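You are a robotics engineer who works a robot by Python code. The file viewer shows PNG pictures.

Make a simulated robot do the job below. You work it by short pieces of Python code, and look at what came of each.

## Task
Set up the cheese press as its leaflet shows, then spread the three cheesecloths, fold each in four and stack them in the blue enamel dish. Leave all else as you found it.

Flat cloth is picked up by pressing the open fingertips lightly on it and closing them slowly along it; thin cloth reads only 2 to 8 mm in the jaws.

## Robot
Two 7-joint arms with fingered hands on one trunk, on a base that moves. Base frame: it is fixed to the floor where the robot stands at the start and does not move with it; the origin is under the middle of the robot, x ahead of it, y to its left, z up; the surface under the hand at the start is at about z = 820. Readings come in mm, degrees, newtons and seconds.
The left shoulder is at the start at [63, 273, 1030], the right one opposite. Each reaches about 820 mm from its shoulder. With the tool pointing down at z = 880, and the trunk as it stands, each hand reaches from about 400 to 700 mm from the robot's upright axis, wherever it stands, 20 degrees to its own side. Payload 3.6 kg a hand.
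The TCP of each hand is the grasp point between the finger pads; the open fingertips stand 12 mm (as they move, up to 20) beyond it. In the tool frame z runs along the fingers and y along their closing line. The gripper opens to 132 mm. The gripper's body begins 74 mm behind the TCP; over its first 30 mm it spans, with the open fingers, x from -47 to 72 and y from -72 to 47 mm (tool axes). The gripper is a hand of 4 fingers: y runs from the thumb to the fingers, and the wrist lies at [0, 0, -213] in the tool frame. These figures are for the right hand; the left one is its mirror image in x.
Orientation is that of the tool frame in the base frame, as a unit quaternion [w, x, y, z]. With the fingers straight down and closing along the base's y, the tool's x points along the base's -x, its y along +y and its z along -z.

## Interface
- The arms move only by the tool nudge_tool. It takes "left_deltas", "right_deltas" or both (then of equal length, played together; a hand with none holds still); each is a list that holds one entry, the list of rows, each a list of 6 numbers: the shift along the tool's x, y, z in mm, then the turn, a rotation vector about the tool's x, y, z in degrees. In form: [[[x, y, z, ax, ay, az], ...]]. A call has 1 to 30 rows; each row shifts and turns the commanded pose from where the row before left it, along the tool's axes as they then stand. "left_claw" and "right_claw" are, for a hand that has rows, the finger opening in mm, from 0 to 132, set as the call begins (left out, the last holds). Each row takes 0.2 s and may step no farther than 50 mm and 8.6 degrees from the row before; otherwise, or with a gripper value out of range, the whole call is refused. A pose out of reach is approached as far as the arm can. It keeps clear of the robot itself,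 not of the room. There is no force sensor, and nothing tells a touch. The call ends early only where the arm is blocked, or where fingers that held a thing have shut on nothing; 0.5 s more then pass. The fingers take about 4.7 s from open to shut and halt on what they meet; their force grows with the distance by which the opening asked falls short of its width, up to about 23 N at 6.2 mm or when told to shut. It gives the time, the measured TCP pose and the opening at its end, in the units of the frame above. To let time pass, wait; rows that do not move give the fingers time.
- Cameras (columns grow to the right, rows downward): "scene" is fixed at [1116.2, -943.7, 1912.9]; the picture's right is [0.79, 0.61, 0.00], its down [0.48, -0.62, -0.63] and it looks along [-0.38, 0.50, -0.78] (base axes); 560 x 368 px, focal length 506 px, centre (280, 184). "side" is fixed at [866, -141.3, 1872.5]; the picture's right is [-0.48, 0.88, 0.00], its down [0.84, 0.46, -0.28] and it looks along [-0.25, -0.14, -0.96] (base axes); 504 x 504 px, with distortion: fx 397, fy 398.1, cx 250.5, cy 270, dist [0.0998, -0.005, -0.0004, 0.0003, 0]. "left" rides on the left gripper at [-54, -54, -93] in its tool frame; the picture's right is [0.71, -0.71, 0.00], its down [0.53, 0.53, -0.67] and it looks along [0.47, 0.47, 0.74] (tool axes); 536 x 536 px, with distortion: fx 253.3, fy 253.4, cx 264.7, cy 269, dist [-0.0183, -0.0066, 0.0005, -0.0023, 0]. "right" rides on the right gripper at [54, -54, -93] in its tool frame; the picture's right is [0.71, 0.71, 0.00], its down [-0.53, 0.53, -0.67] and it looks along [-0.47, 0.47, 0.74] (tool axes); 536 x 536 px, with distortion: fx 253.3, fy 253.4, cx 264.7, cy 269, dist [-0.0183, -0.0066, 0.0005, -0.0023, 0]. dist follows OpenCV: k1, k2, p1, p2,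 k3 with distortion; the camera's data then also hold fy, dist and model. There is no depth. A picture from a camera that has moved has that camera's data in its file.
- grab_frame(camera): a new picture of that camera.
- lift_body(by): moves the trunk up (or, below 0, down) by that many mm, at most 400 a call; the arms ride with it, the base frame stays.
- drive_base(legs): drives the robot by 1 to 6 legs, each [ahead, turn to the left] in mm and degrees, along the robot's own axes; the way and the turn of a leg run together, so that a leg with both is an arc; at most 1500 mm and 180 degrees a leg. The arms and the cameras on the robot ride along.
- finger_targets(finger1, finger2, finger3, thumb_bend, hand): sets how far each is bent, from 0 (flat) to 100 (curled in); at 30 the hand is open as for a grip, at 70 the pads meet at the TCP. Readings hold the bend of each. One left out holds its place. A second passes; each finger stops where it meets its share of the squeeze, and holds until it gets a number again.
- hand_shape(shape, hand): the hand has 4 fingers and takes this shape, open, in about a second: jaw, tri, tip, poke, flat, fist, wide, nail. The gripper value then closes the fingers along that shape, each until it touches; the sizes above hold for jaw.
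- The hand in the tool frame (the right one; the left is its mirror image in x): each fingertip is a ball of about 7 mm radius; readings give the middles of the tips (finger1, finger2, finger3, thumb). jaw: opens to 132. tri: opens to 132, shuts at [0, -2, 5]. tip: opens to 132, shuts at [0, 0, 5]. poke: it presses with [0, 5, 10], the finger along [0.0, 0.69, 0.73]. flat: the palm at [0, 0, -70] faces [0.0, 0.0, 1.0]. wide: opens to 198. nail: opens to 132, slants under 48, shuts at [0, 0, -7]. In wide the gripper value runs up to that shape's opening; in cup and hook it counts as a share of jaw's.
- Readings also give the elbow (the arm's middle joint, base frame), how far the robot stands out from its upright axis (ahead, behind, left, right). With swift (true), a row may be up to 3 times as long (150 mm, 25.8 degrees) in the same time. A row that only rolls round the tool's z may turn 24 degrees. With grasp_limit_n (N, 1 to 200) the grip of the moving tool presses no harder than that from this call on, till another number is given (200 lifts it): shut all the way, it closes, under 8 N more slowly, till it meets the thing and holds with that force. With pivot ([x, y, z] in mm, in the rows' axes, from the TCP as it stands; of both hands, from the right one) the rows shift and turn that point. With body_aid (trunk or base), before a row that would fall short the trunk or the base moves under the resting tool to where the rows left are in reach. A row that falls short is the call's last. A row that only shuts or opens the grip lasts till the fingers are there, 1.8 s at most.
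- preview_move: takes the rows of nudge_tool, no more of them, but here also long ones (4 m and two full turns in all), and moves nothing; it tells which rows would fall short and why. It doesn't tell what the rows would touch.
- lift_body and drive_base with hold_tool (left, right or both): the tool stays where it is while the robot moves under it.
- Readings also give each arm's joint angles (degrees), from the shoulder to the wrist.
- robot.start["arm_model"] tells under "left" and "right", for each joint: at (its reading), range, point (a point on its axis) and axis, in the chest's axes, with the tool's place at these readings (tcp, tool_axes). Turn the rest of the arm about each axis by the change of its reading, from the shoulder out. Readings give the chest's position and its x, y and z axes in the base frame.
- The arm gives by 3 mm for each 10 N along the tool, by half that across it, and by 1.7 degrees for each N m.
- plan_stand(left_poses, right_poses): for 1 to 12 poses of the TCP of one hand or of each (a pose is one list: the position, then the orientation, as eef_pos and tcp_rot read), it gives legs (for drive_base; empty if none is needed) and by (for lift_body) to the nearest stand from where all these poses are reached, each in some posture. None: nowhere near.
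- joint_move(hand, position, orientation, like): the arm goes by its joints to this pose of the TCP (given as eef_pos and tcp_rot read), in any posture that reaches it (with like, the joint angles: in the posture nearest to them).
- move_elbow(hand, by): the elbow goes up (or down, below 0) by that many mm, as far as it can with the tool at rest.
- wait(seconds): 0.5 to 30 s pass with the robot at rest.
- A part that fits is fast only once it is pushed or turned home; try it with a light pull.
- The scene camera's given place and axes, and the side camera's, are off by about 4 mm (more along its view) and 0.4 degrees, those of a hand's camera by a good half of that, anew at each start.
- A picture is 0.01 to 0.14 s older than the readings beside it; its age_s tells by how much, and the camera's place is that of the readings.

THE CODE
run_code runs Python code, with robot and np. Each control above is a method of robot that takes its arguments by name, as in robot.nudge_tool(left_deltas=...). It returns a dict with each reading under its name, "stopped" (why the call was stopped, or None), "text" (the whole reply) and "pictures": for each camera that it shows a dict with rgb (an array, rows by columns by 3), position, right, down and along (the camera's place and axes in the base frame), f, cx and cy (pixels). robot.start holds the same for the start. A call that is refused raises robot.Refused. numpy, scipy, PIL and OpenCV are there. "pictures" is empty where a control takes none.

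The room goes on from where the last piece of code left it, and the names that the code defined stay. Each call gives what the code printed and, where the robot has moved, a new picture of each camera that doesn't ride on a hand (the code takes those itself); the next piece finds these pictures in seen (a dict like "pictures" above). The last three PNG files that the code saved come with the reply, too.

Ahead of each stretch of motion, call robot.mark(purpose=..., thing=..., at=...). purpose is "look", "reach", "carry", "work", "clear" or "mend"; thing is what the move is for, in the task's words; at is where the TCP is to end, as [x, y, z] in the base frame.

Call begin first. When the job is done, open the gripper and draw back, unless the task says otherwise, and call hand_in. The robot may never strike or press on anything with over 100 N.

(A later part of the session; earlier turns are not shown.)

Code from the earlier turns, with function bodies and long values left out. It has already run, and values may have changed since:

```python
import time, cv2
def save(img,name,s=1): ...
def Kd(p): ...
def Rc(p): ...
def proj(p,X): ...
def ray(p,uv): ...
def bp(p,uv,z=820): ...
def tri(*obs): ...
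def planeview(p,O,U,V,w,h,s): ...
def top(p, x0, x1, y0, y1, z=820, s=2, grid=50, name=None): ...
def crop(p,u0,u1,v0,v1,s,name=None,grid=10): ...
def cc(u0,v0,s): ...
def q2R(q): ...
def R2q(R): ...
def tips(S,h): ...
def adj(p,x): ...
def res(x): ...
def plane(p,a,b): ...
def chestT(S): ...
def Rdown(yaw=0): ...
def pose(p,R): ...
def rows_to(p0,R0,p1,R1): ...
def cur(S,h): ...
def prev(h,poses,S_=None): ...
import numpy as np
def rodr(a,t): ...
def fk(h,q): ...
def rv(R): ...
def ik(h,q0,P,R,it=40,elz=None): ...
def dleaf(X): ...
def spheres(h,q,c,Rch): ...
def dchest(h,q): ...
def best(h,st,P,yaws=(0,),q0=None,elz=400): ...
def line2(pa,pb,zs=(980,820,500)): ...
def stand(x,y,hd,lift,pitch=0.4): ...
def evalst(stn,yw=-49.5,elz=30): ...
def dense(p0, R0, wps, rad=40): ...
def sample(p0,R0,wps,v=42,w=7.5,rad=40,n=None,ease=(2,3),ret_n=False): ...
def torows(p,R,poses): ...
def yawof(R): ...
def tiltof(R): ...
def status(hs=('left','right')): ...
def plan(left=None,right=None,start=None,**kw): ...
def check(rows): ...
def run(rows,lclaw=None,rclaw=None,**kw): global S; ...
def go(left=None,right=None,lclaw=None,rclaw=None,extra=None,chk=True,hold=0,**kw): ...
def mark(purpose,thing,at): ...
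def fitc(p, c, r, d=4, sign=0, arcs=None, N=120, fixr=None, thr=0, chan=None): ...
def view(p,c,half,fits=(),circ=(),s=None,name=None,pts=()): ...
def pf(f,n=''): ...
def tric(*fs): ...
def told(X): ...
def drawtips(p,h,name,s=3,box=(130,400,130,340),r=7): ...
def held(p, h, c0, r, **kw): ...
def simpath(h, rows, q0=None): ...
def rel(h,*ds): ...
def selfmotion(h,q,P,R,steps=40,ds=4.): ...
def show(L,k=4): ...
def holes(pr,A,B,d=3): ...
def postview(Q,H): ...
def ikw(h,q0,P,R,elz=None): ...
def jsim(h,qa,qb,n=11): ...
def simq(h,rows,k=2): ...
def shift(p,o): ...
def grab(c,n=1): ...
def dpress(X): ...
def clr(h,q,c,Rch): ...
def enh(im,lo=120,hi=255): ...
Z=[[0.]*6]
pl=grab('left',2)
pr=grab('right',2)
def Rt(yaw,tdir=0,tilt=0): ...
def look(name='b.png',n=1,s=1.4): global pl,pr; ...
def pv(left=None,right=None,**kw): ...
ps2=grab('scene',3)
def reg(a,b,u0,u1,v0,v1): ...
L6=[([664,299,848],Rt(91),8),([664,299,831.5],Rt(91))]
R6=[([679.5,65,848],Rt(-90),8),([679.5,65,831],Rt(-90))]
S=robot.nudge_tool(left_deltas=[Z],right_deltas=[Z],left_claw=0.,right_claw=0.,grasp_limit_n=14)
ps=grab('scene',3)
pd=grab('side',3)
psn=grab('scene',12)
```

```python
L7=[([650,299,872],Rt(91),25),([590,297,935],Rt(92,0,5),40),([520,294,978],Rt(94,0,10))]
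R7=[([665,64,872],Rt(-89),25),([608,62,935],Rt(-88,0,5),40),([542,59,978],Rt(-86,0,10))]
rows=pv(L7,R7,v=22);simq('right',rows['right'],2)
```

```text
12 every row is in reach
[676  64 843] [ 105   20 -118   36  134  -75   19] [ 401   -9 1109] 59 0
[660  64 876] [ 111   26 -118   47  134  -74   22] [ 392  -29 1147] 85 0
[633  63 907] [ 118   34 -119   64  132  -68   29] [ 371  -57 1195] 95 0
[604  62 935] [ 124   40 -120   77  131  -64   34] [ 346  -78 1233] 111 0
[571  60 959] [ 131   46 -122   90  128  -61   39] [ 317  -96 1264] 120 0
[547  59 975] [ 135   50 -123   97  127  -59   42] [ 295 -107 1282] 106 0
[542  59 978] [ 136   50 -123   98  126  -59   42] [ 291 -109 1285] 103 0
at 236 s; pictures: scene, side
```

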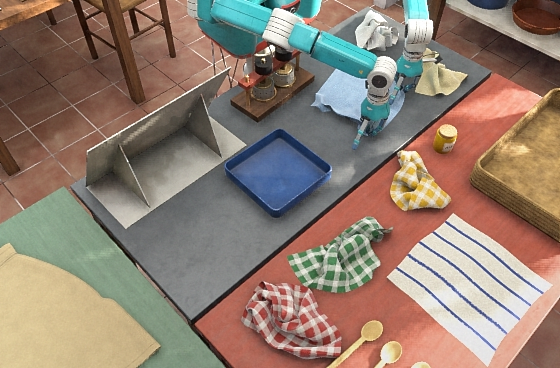

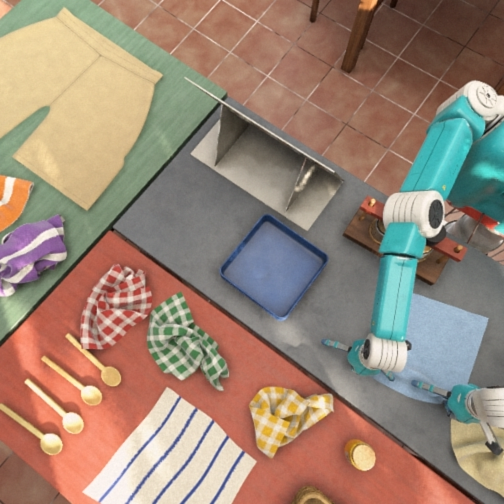

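```python
mark('work','blue cheesecloth',[542,59,978])
go(L7,R7,v=22)
look()
ps=grab('scene',4);pd=grab('side',3)
save(np.hstack([crop(ps,295,405,40,135,7,grid=0),cv2.resize(top(pd,380,700,0,360,s=2.08),(748,665))]),'a.png')
```

```text
left [520.5 293.4 974.5] yaw 94.1 tilt [10.1  0.1] open 0.0 q [104  41 -69 102 -84  95  96] elb [ 465  580 1153] leafclr 151
right [543.2  58.2 974.4] yaw -86.3 tilt [ 9.5 -0.1] open 0.0 q [ 134   51 -119   98  124  -61   44] elb [ 295 -117 1278] leafclr 103
t 238.5 base [71.0, 286.3, -7.8] chest [88.1, 281.3, 1047.9] stopped None
at 239 s; pictures: scene, side, b.png, a.png
```

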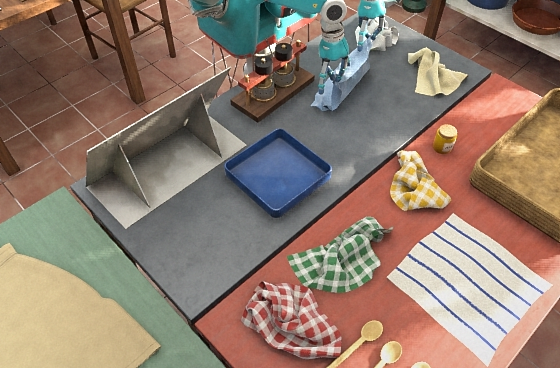

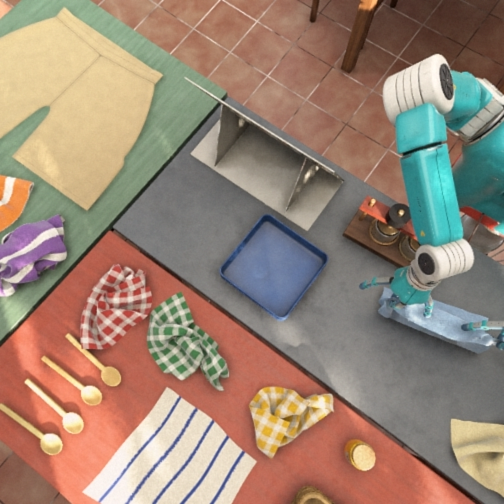

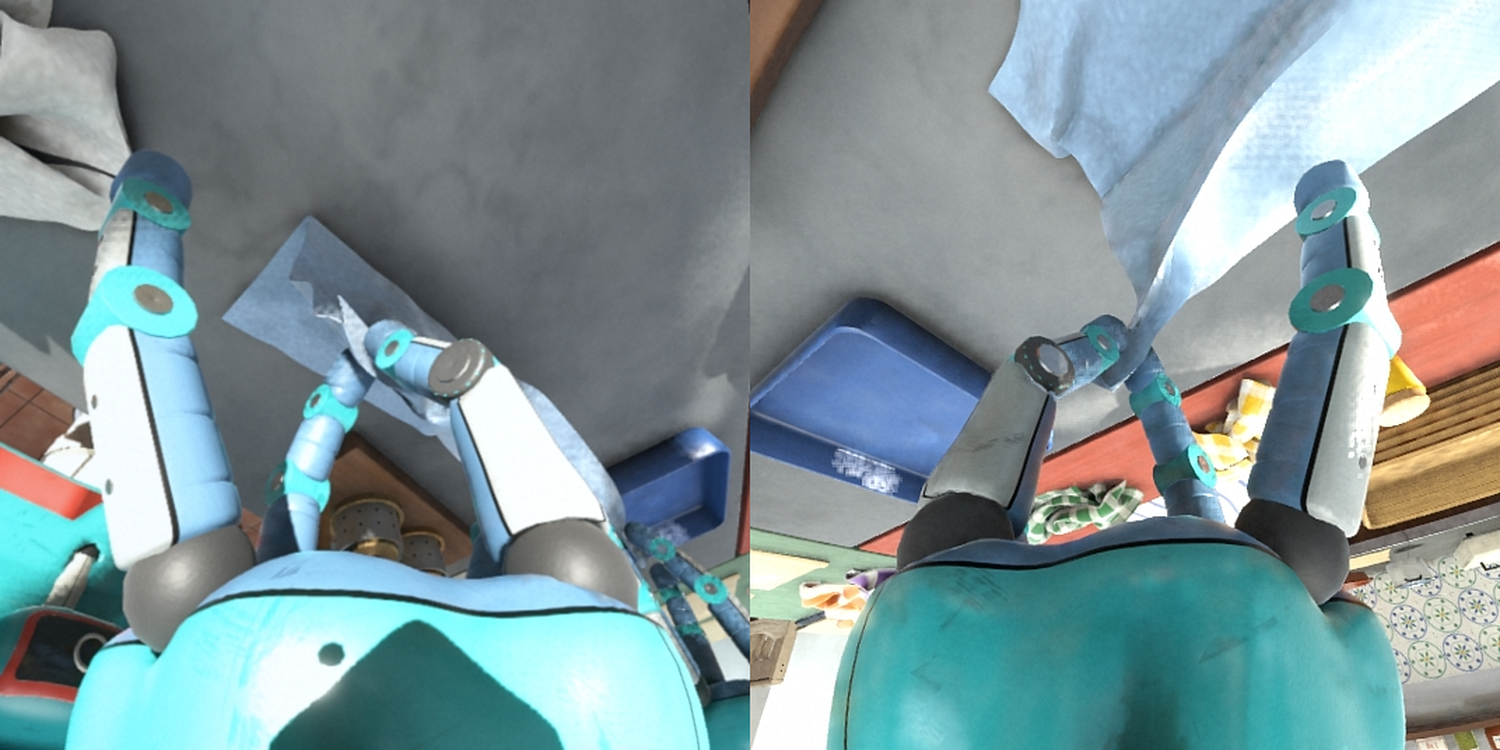

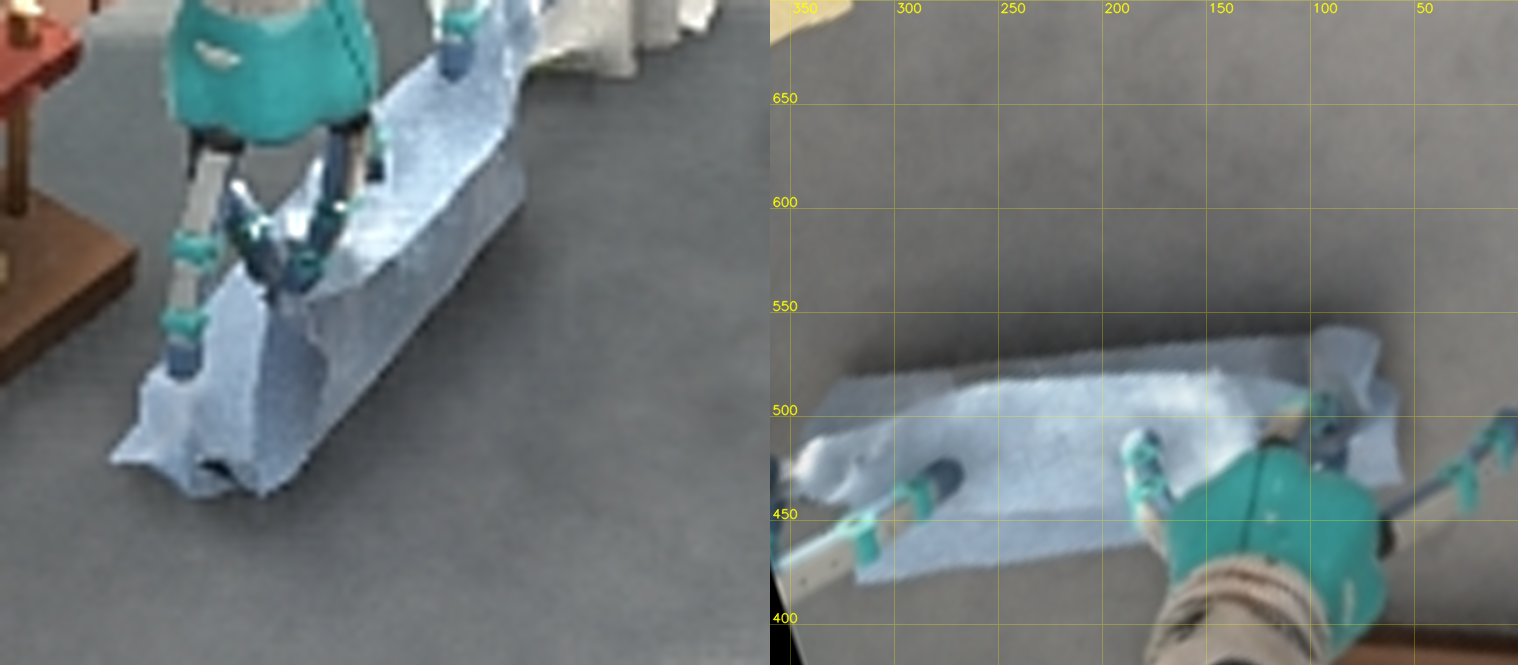

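```python
L8=[([500,293,1008],Rt(94,0,12))]
R8=[([522,52,1022],Rt(-86,0,12))]
rows=pv(L8,R8,v=18);simq('right',rows['right'],2)
mark('work','blue cheesecloth',[522,52,1022])
go(L8,R8,v=18)
look()
ps=grab('scene',4);pd=grab('side',3)
save(np.hstack([crop(ps,290,400,25,120,7,grid=0),cv2.resize(top(pd,380,700,0,360,s=2.08),(748,665))]),'a.png')
```

```text
6 every row is in reach
[541  58 979] [ 134   52 -119   99  124  -61   44] [ 294 -118 1279] 104 0
[ 531   55 1001] [ 137   54 -119  101  124  -63   44] [ 279 -125 1289] 112 0
[ 524   52 1019] [ 139   56 -119  102  124  -64   44] [ 267 -131 1296] 120 0
[ 522   52 1022] [ 140   56 -119  102  124  -64   45] [ 264 -132 1298] 122 0
left [ 500.3  293.1 1008. ] yaw 94.1 tilt [11.7 -0.1] open 0.0 q [107  42 -67 104 -81  98  99] elb [ 459  580 1174] leafclr 156
right [ 521.5   52.7 1022.4] yaw -86.0 tilt [12.2  0.4] open 0.0 q [ 141   56 -120  103  125  -64   44] elb [ 261 -131 1300] leafclr 123
t 240.5 base [71.0, 286.3, -7.8] chest [88.2, 281.3, 1047.2] stopped None
at 241 s; pictures: scene, side, b.png, a.png
```

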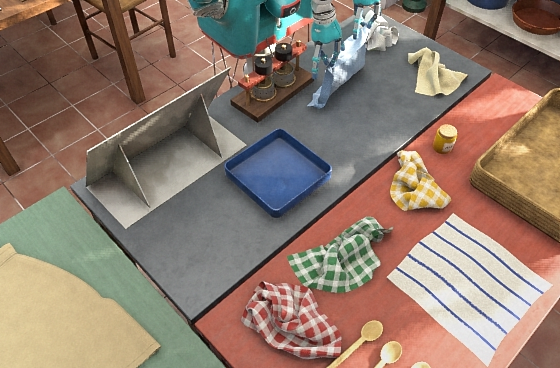

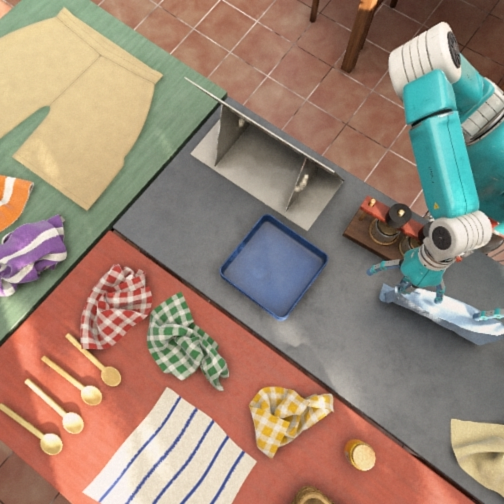

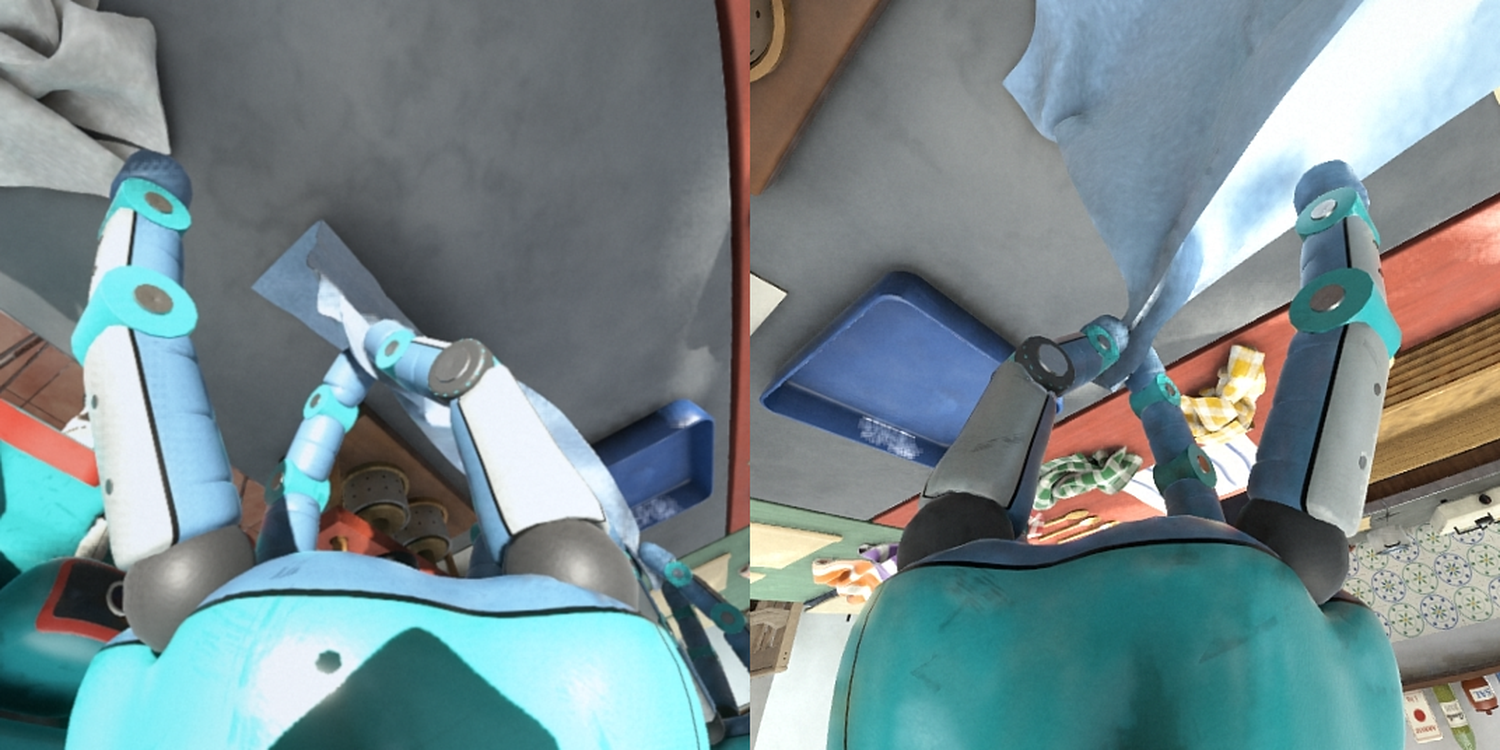

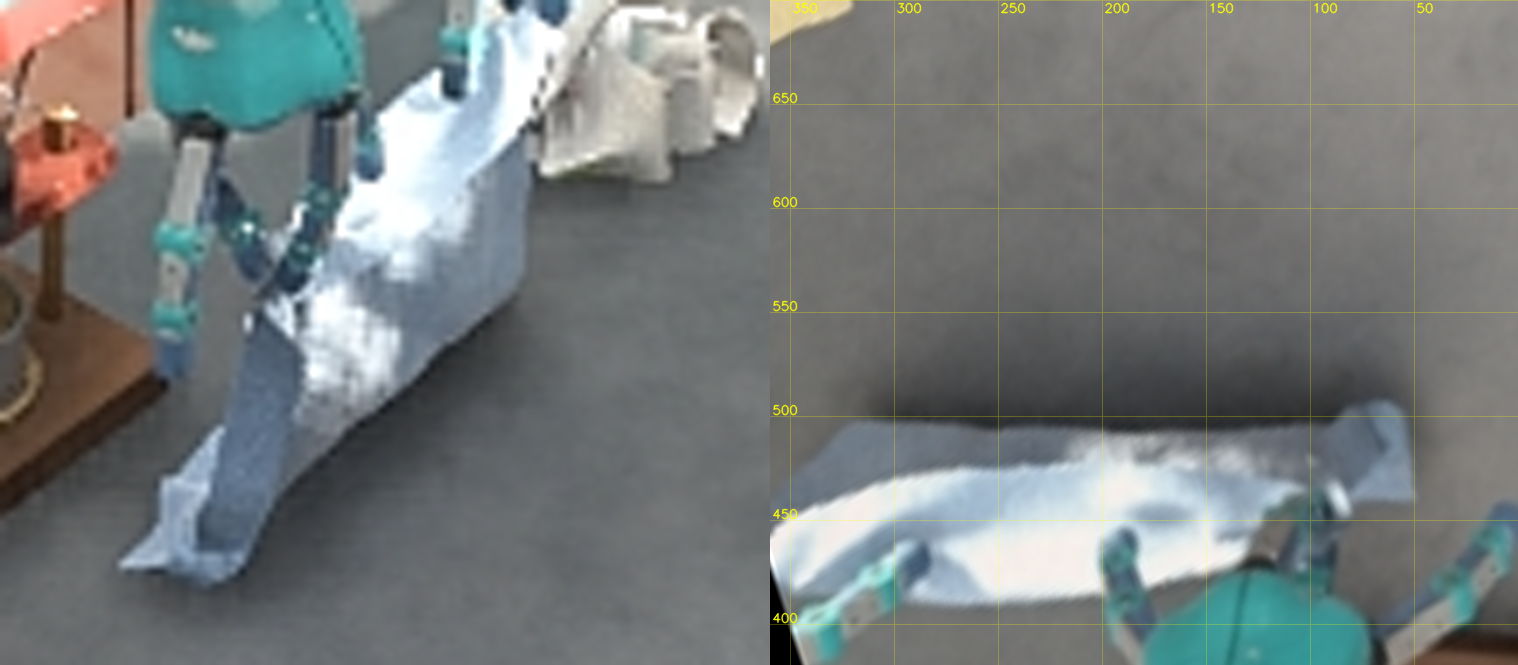

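```python
L9=[([598,318,1003],Rt(90,0,8),30),([632,320,925],Rt(90,0,5))]
R9=[([598,80,1010],Rt(-90,0,8),30),([636,83,925],Rt(-90,0,5))]
rows=pv(L9,R9,v=18);simq('right',rows['right'],2)
mark('work','blue cheesecloth',[636,83,925])
go(L9,R9,v=18)
look()
ps=grab('scene',4);pd=grab('side',3)
save(np.hstack([crop(ps,310,420,45,140,7,grid=0),cv2.resize(top(pd,420,740,20,380,s=2.08),(748,665))]),'a.png')
```

```text
13 every row is in reach
[ 527   55 1021] [ 140   55 -119  101  126  -64   44] [ 267 -127 1298] 125 0
[ 553   64 1017] [ 137   50 -118   93  128  -66   42] [ 290 -108 1289] 140 0
[ 582   74 1011] [ 133   45 -117   83  130  -69   39] [ 314  -86 1274] 148 0
[605  80 992] [ 129   40 -117   75  131  -70   37] [ 336  -70 1254] 135 0
[619  82 963] [ 125   37 -117   71  131  -69   36] [ 351  -61 1235] 122 0
[631  83 937] [ 121   35 -117   67  131  -68   34] [ 364  -54 1215] 111 0
[636  83 925] [ 120   33 -117   65  131  -68   33] [ 369  -50 1205] 107 0
left [632.2 319.4 925.5] yaw 89.8 tilt [ 5.1 -0.1] open 0.0 q [ 97  38 -72  76 -88  93  67] elb [ 474  573 1112] leafclr 243
right [635.8  82.6 924.3] yaw -89.9 tilt [ 4.9 -0.3] open 0.0 q [ 120   33 -117   65  131  -69   34] elb [ 369  -50 1206] leafclr 107
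t 243.9 base [71.0, 286.3, -7.8] chest [88.0, 281.2, 1046.5] stopped None
at 244 s; pictures: scene, side, b.png, a.png
```

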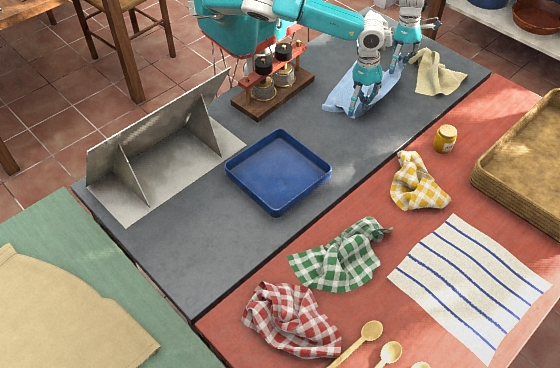

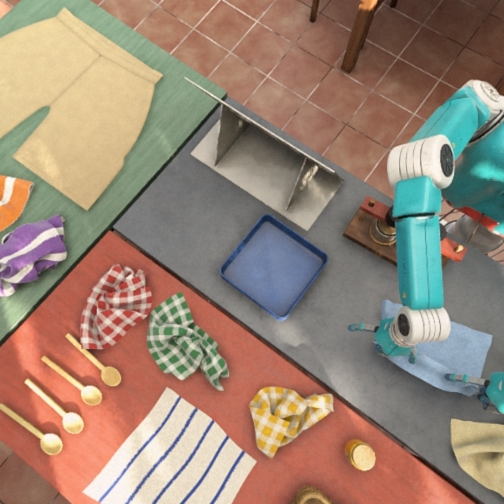

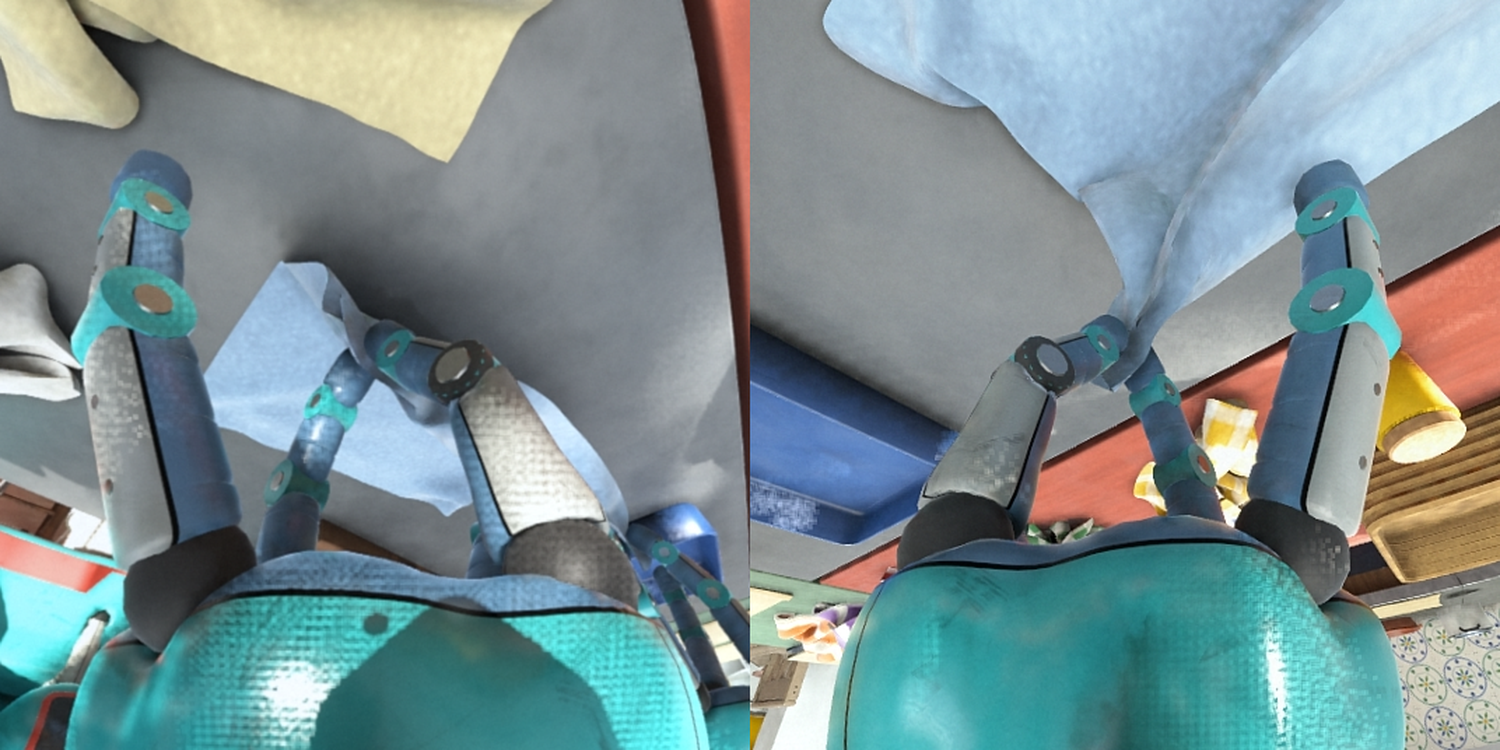

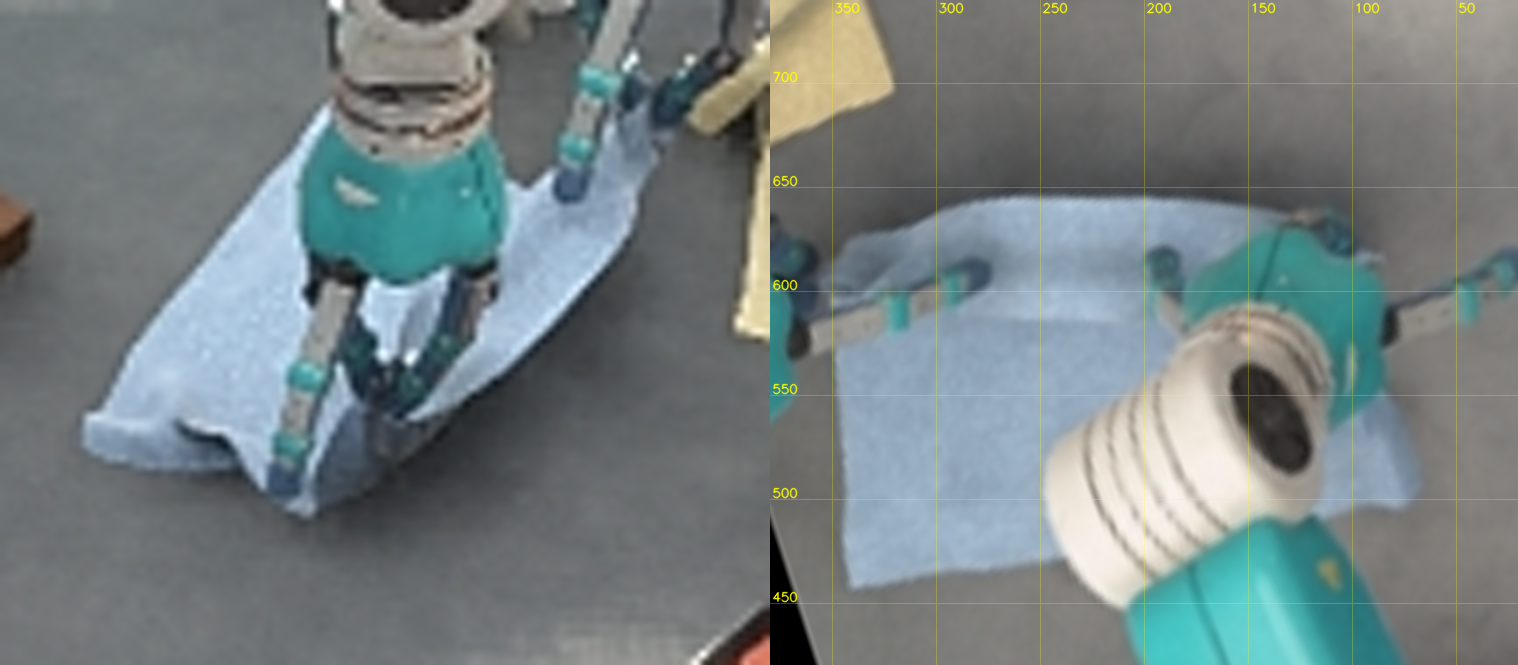

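```python
L10=[([565,322,908],Rt(95,0,8),35),([511,324,846],Rt(98,0,5))]
R10=[([592,88,908],Rt(-85,0,8),35),([544,90,845],Rt(-82,0,5))]
rows=pv(L10,R10,v=18);simq('right',rows['right'],2)
mark('work','blue cheesecloth',[544,90,845])
go(L10,R10,v=18)
look()
ps=grab('scene',4);pd=grab('side',3)
save(np.hstack([crop(ps,310,420,45,140,7,grid=0),cv2.resize(top(pd,420,740,20,380,s=2.08),(748,665))]),'a.png')
```

```text
11 every row is in reach
[631  83 922] [ 120   34 -118   68  130  -67   34] [ 367  -53 1208] 107 0
[608  86 913] [ 123   37 -119   78  127  -61   38] [ 356  -66 1222] 109 0
[585  88 897] [ 124   39 -121   87  124  -56   41] [ 350  -74 1229] 109 0
[567  89 875] [ 123   39 -122   91  123  -53   43] [ 351  -77 1226] 96 0
[551  90 854] [ 123   39 -123   95  121  -50   44] [ 353  -77 1222] 81 0
[544  90 845] [ 122   39 -124   96  120  -49   45] [ 354  -77 1220] 75 0
left [511.7 324.3 845.7] yaw 98.0 tilt [5.2 0.2] open 0.0 q [ 89  42 -75 109 -94  87 100] elb [ 472  612 1076] leafclr 146
right [544.1  89.8 845.6] yaw -81.9 tilt [5.1 0.4] open 0.0 q [ 122   39 -124   97  120  -49   45] elb [ 353  -79 1223] leafclr 73
t 246.6 base [71.0, 286.3, -7.8] chest [87.9, 281.3, 1047.8] stopped None
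at 247 s; pictures: scene, side, b.png, a.png
```

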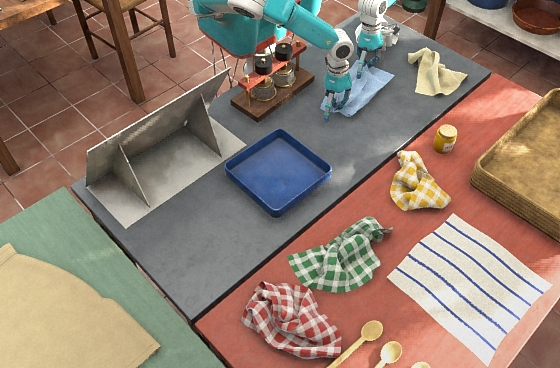

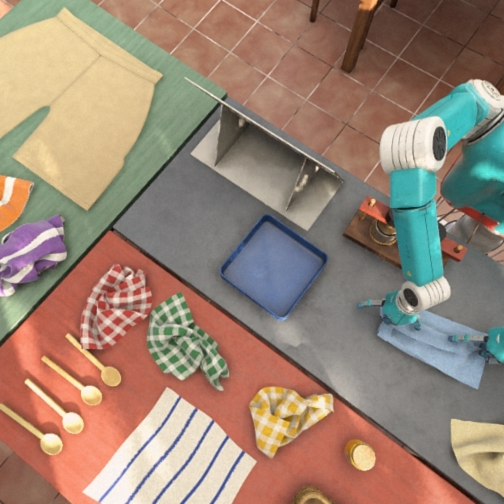

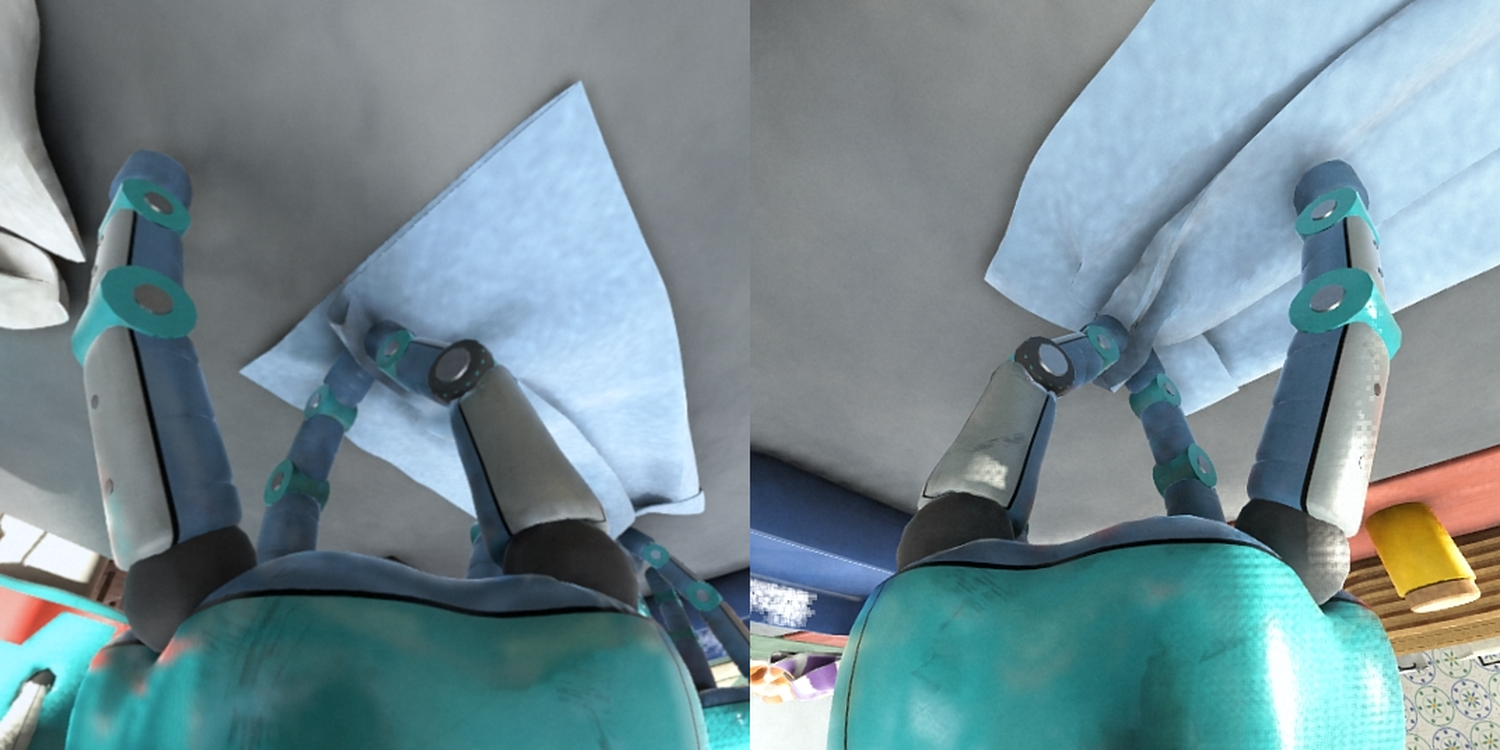

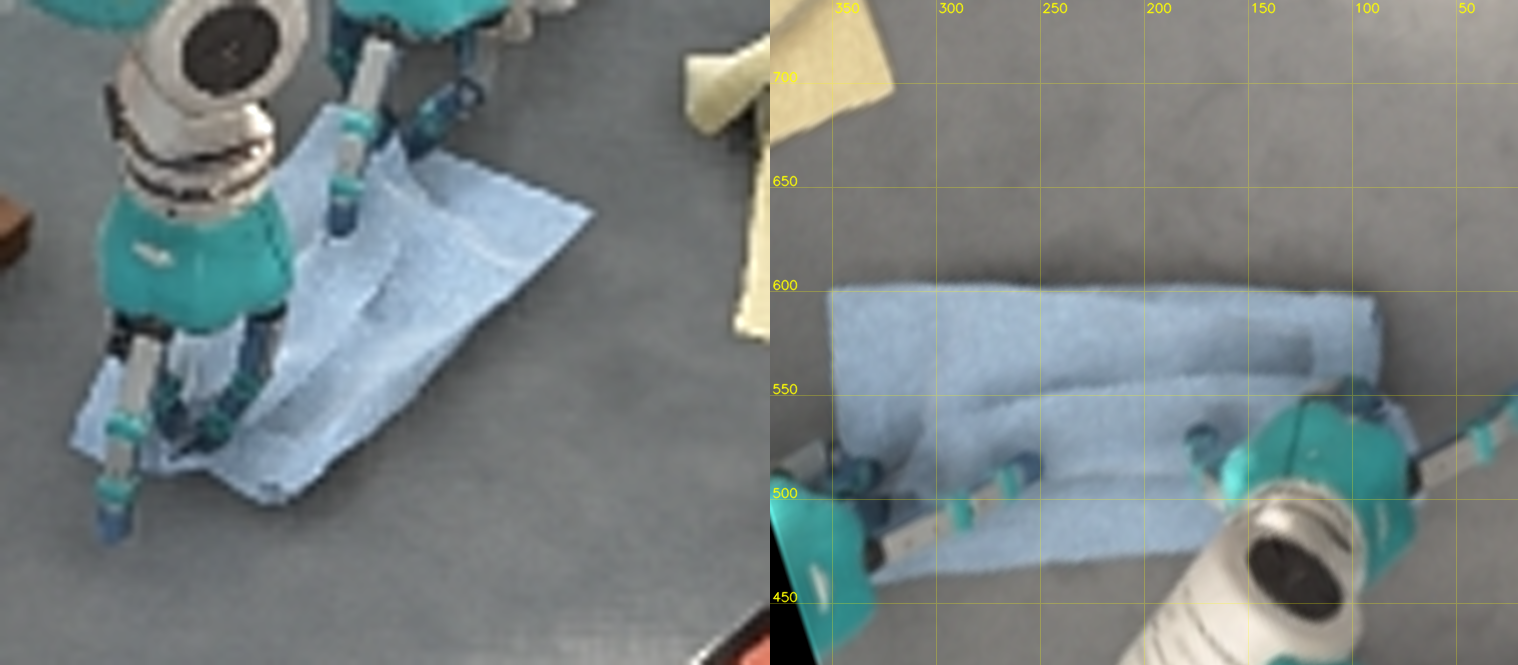

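```python
mark('clear','blue cheesecloth',[544,90,843])
go([([511,324,843],Rt(98,0,0))],[([543,90,842],Rt(-82,0,0))],n=2,hold=8,lclaw=70,rclaw=70)
look()
ps=grab('scene',4);pd=grab('side',3)
save(np.hstack([crop(ps,310,420,45,140,7,grid=0),cv2.resize(top(pd,420,740,20,380,s=2.08),(748,665))]),'a.png')
```

```text
left [510.8 324.1 843.3] yaw 98.0 tilt [ 0.2 -0.2] open 70.2 q [ 88  42 -74 105 -90  87  96] elb [ 472  612 1070] leafclr 153
right [542.6  90.5 841.9] yaw -82.0 tilt [0. 0.] open 69.8 q [ 120   38 -121   92  124  -55   40] elb [ 361  -77 1209] leafclr 81
t 248.6 base [71.0, 286.3, -7.8] chest [87.8, 281.4, 1047.8] stopped None
at 249 s; pictures: scene, side, b.png, a.png
```

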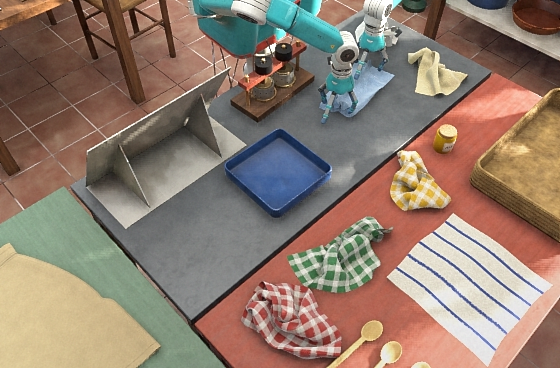

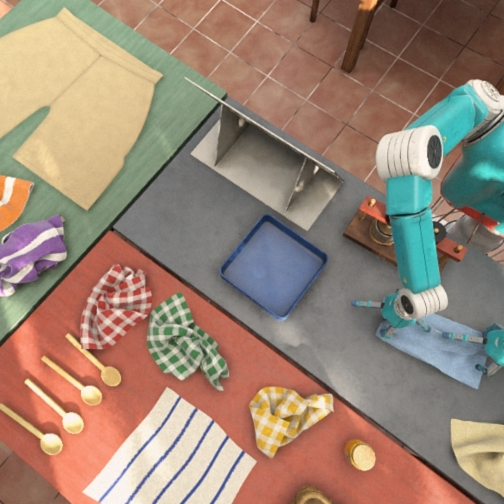

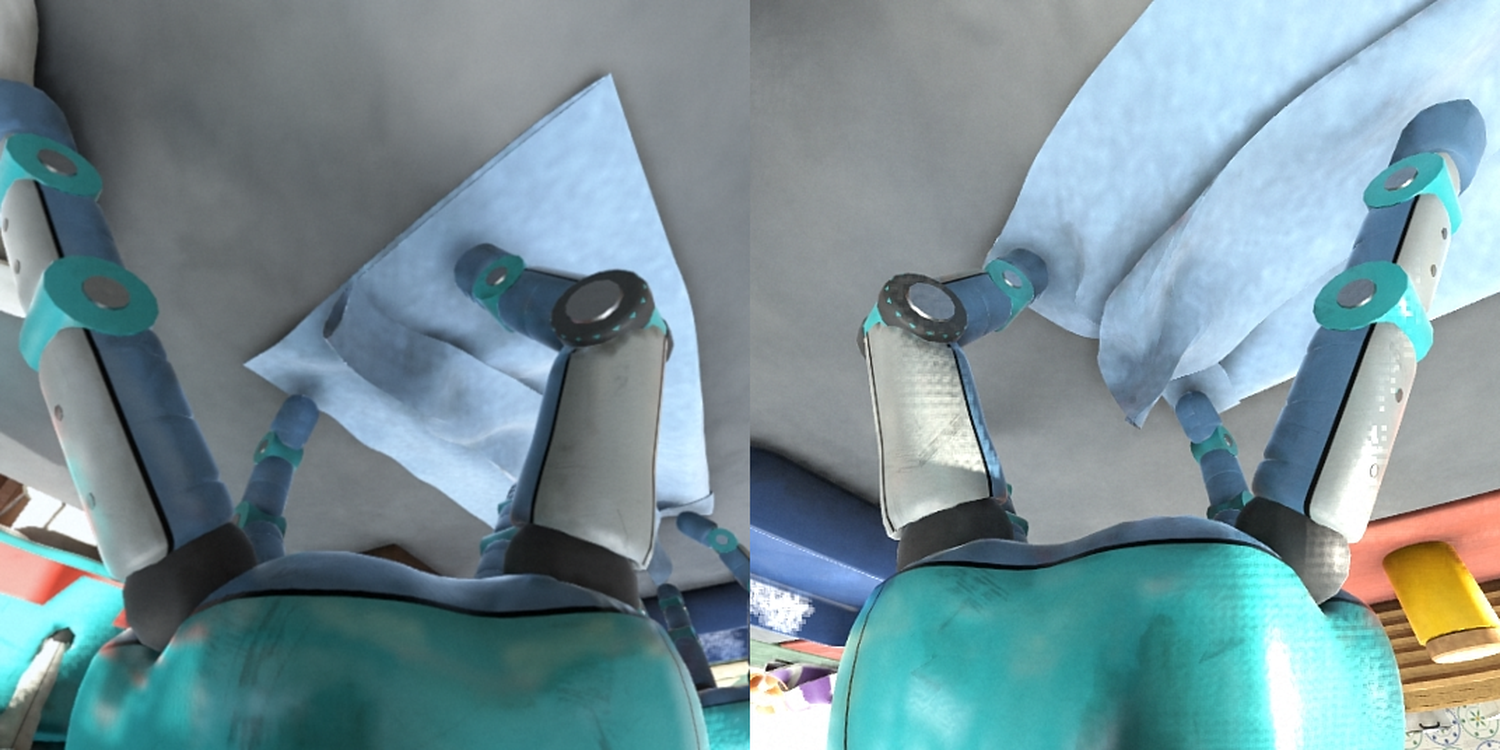

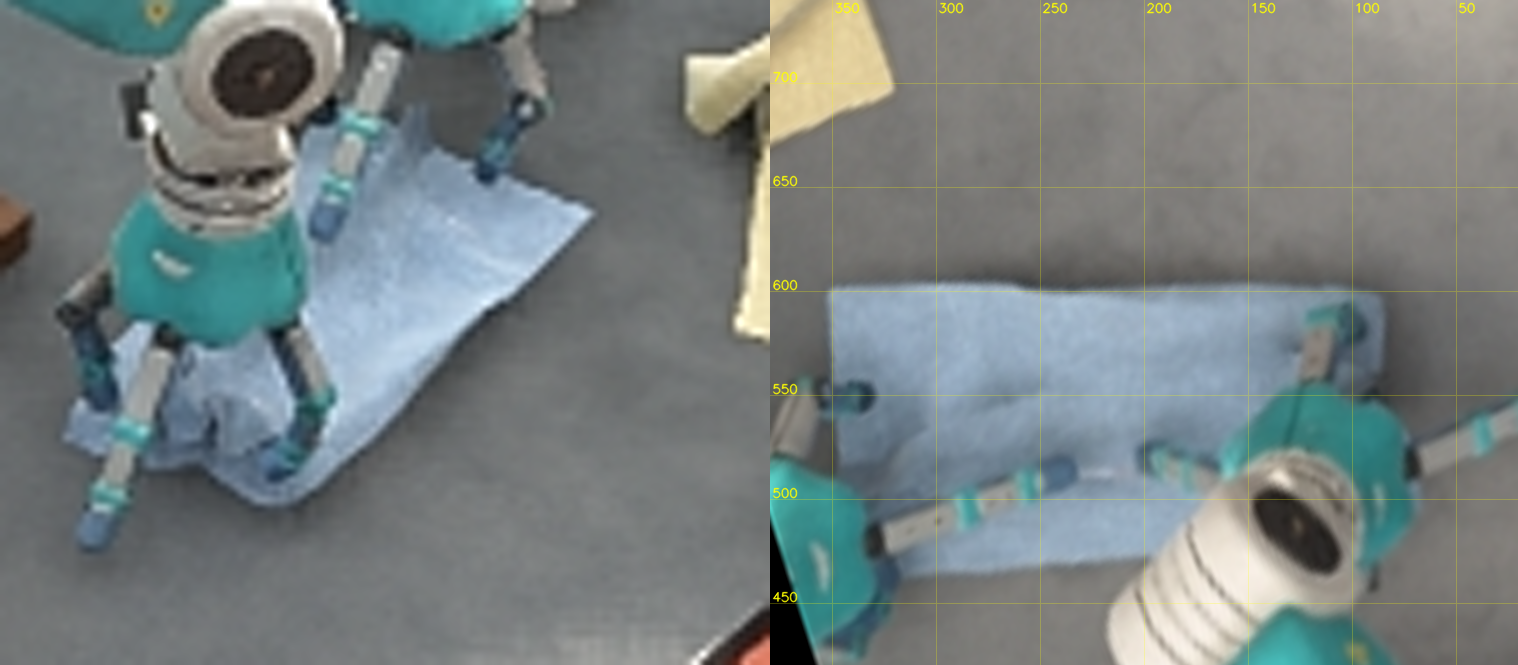

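```python
d=np.array([np.cos(np.radians(8)),np.sin(np.radians(8)),0])
L11=[([509,322,836.5],Rt(98),4),(np.array([511,318,836.5])-66*d,Rt(98))]
R11=[([541,94,835],Rt(-82),4),(np.array([543,100,835])-63*d,Rt(-82))]
rows=pv(L11,R11,v=10);simq('right',rows['right'],2)
mark('work','blue cheesecloth',R11[-1][0])
go(L11,R11,v=10,lclaw=46,rclaw=46)
look()
ps=grab('scene',4);pd=grab('side',3)
save(np.hstack([crop(ps,300,410,45,140,7,grid=0),cv2.resize(top(pd,420,740,20,380,s=2.08),(748,665))]),'a.png')
```

```text
10 every row is in reach
[542  92 839] [ 119   38 -121   91  124  -54   41] [ 363  -75 1206] 81 0
[529  93 835] [ 120   38 -122   95  123  -53   43] [ 360  -77 1210] 68 0
[512  93 835] [ 122   39 -123   99  122  -51   46] [ 355  -80 1219] 51 0
[495  92 835] [ 123   40 -124  104  121  -49   49] [ 349  -83 1227] 34 0
[483  91 835] [ 124   41 -125  107  120  -47   50] [ 345  -85 1232] 22 0
[481  91 835] [ 124   41 -125  108  120  -47   51] [ 345  -85 1233] 20 0
STOPPED stopped in row 10 (right hand): the held thing left the tool; the commanded pose is now the measured one
left [445.6 308.6 836.9] yaw 97.9 tilt [-0.   0.2] open 46.2 q [ 89  39 -76 115 -90  86 110] elb [ 475  595 1070] leafclr 103
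right [480.5  90.9 835.1] yaw -82.1 tilt [-0.1 -0.2] open 46.1 q [ 125   41 -125  108  120  -48   51] elb [ 344  -85 1234] leafclr 19
t 251.1 base [71.0, 286.3, -7.8] chest [87.7, 281.3, 1047.6] stopped stopped in row 10 (right hand): the held thing left the tool; the commanded pose is now the measured one
Traceback (most recent call last):
  File "code108", line 6, in <module>
    go(L11,R11,v=10,lclaw=46,rclaw=46)
    ~~^^^^^^^^^^^^^^^^^^^^^^^^^^^^^^^^
  File "code17", line 86, in go
    if not ok: raise RuntimeError('stopped')
               ^^^^^^^^^^^^^^^^^^^^^^^^^^^^^
RuntimeError: stopped
at 251 s; pictures: scene, side
```

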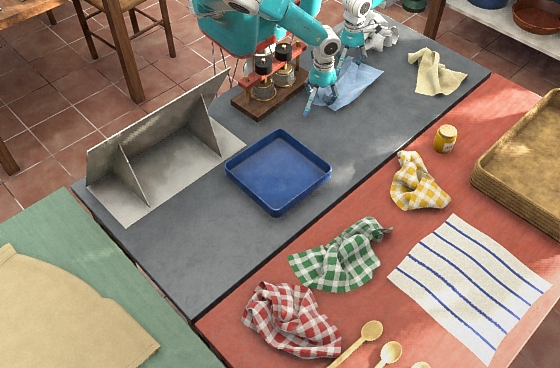

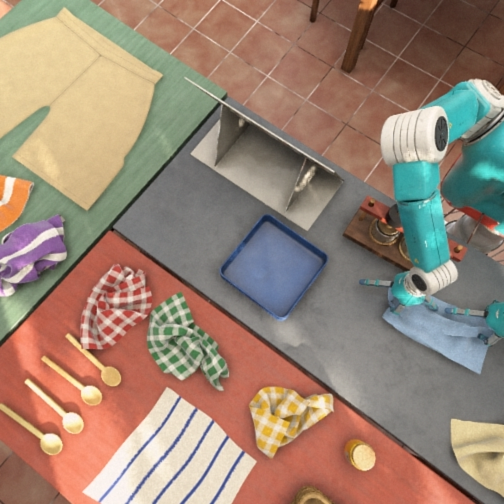

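```python
look()
ps=grab('scene',4);pd=grab('side',3)
save(np.hstack([crop(ps,290,400,35,130,7,grid=0),cv2.resize(top(pd,380,700,20,380,s=2.08),(748,665))]),'a.png')
```

```text
at 251 s; pictures: b.png, a.png
```

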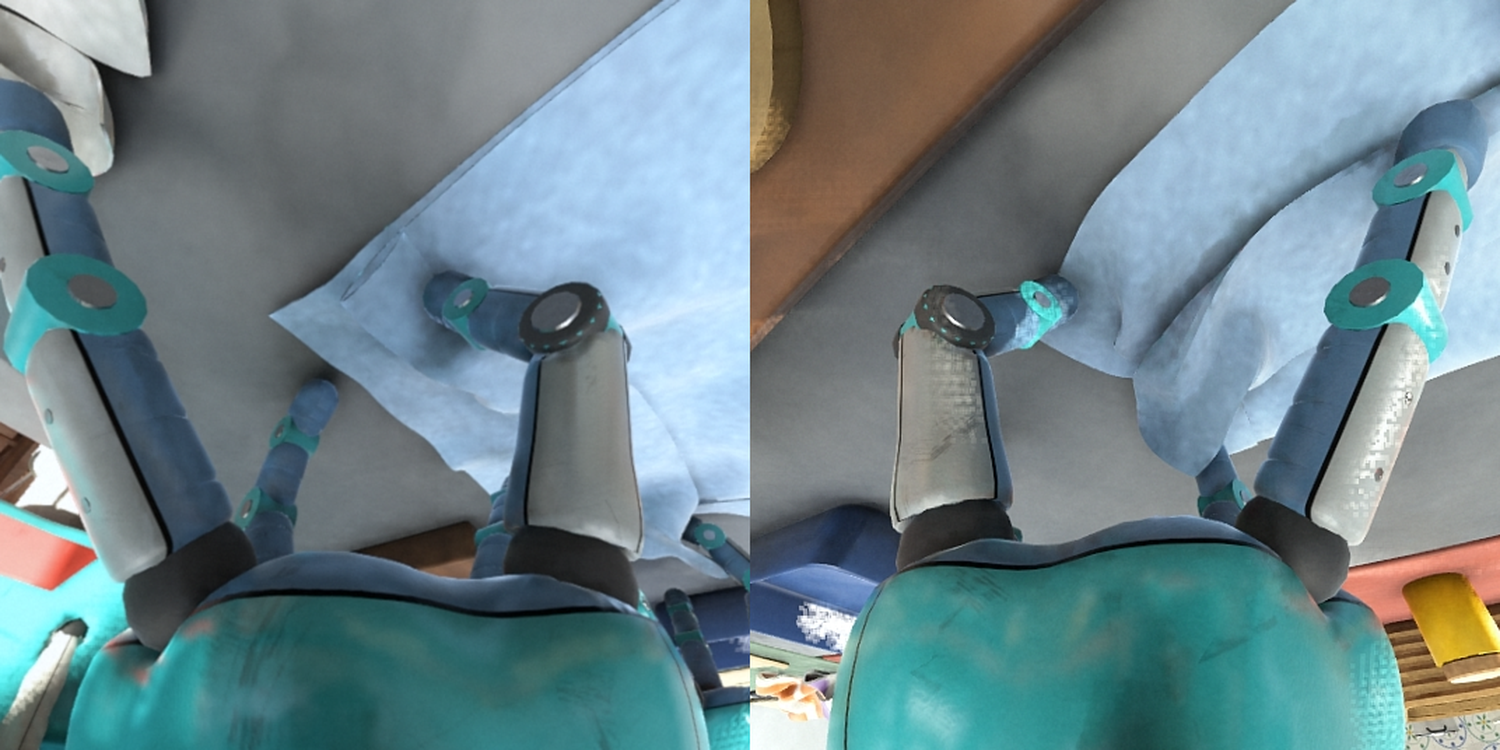

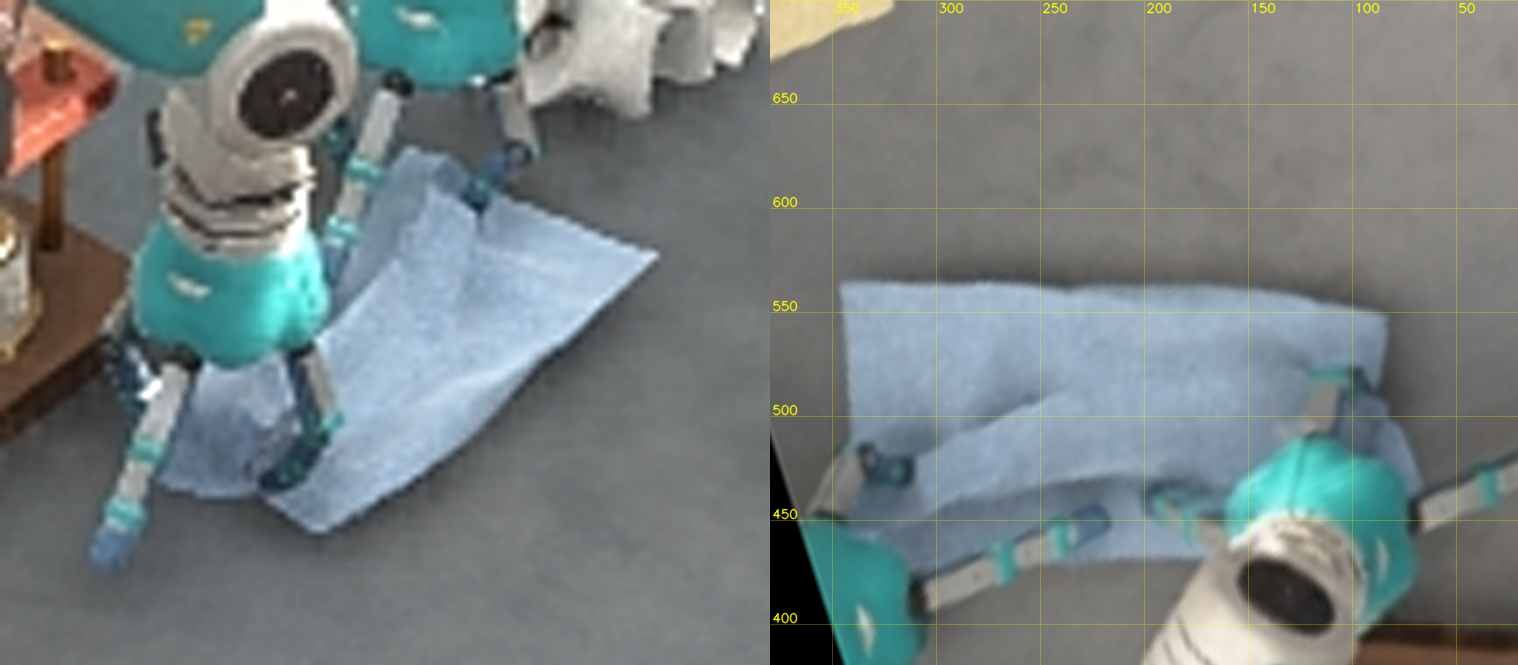

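```python
L12=[([448,309,872],Rt(98),20),([538,320,872],Rt(98))]
R12=[([482,91,875],Rt(-82),20),([528,112,872],Rt(-82))]
rows=pv(L12,R12,v=22);simq('right',rows['right'],2)
mark('mend','blue cheesecloth',R12[-1][0])
go(L12,R12,v=22)
look()
ps=grab('scene',4);pd=grab('side',3)
save(np.hstack([top(pl,400,620,180,380,z=824,s=3.4,grid=20),top(pr,400,620,30,230,z=824,s=3.4,grid=20)]),'a.png')
```

```text
8 every row is in reach
[481  91 841] [ 125   42 -125  108  120  -48   51] [ 343  -86 1236] 20 0
[483  92 865] [ 127   43 -123  107  123  -51   49] [ 334  -91 1246] 22 0
[506 102 873] [ 126   41 -121  100  125  -55   46] [ 342  -80 1239] 45 0
[524 110 872] [ 124   39 -120   95  126  -56   44] [ 351  -70 1230] 63 0
[528 112 872] [ 124   38 -120   94  127  -57   43] [ 353  -68 1228] 67 0
left [537.9 319.8 871.7] yaw 97.9 tilt [-0.2  0.2] open 46.2 q [ 91  41 -73  98 -86  90  91] elb [ 473  602 1086] leafclr 169
right [528.  112.  871.5] yaw -82.3 tilt [-0.1  0.1] open 45.8 q [ 124   38 -119   94  126  -57   44] elb [ 352  -70 1229] leafclr 66
t 253.3 base [71.0, 286.3, -7.8] chest [87.7, 281.4, 1048.0] stopped None
at 253 s; pictures: scene, side, b.png, a.png
```

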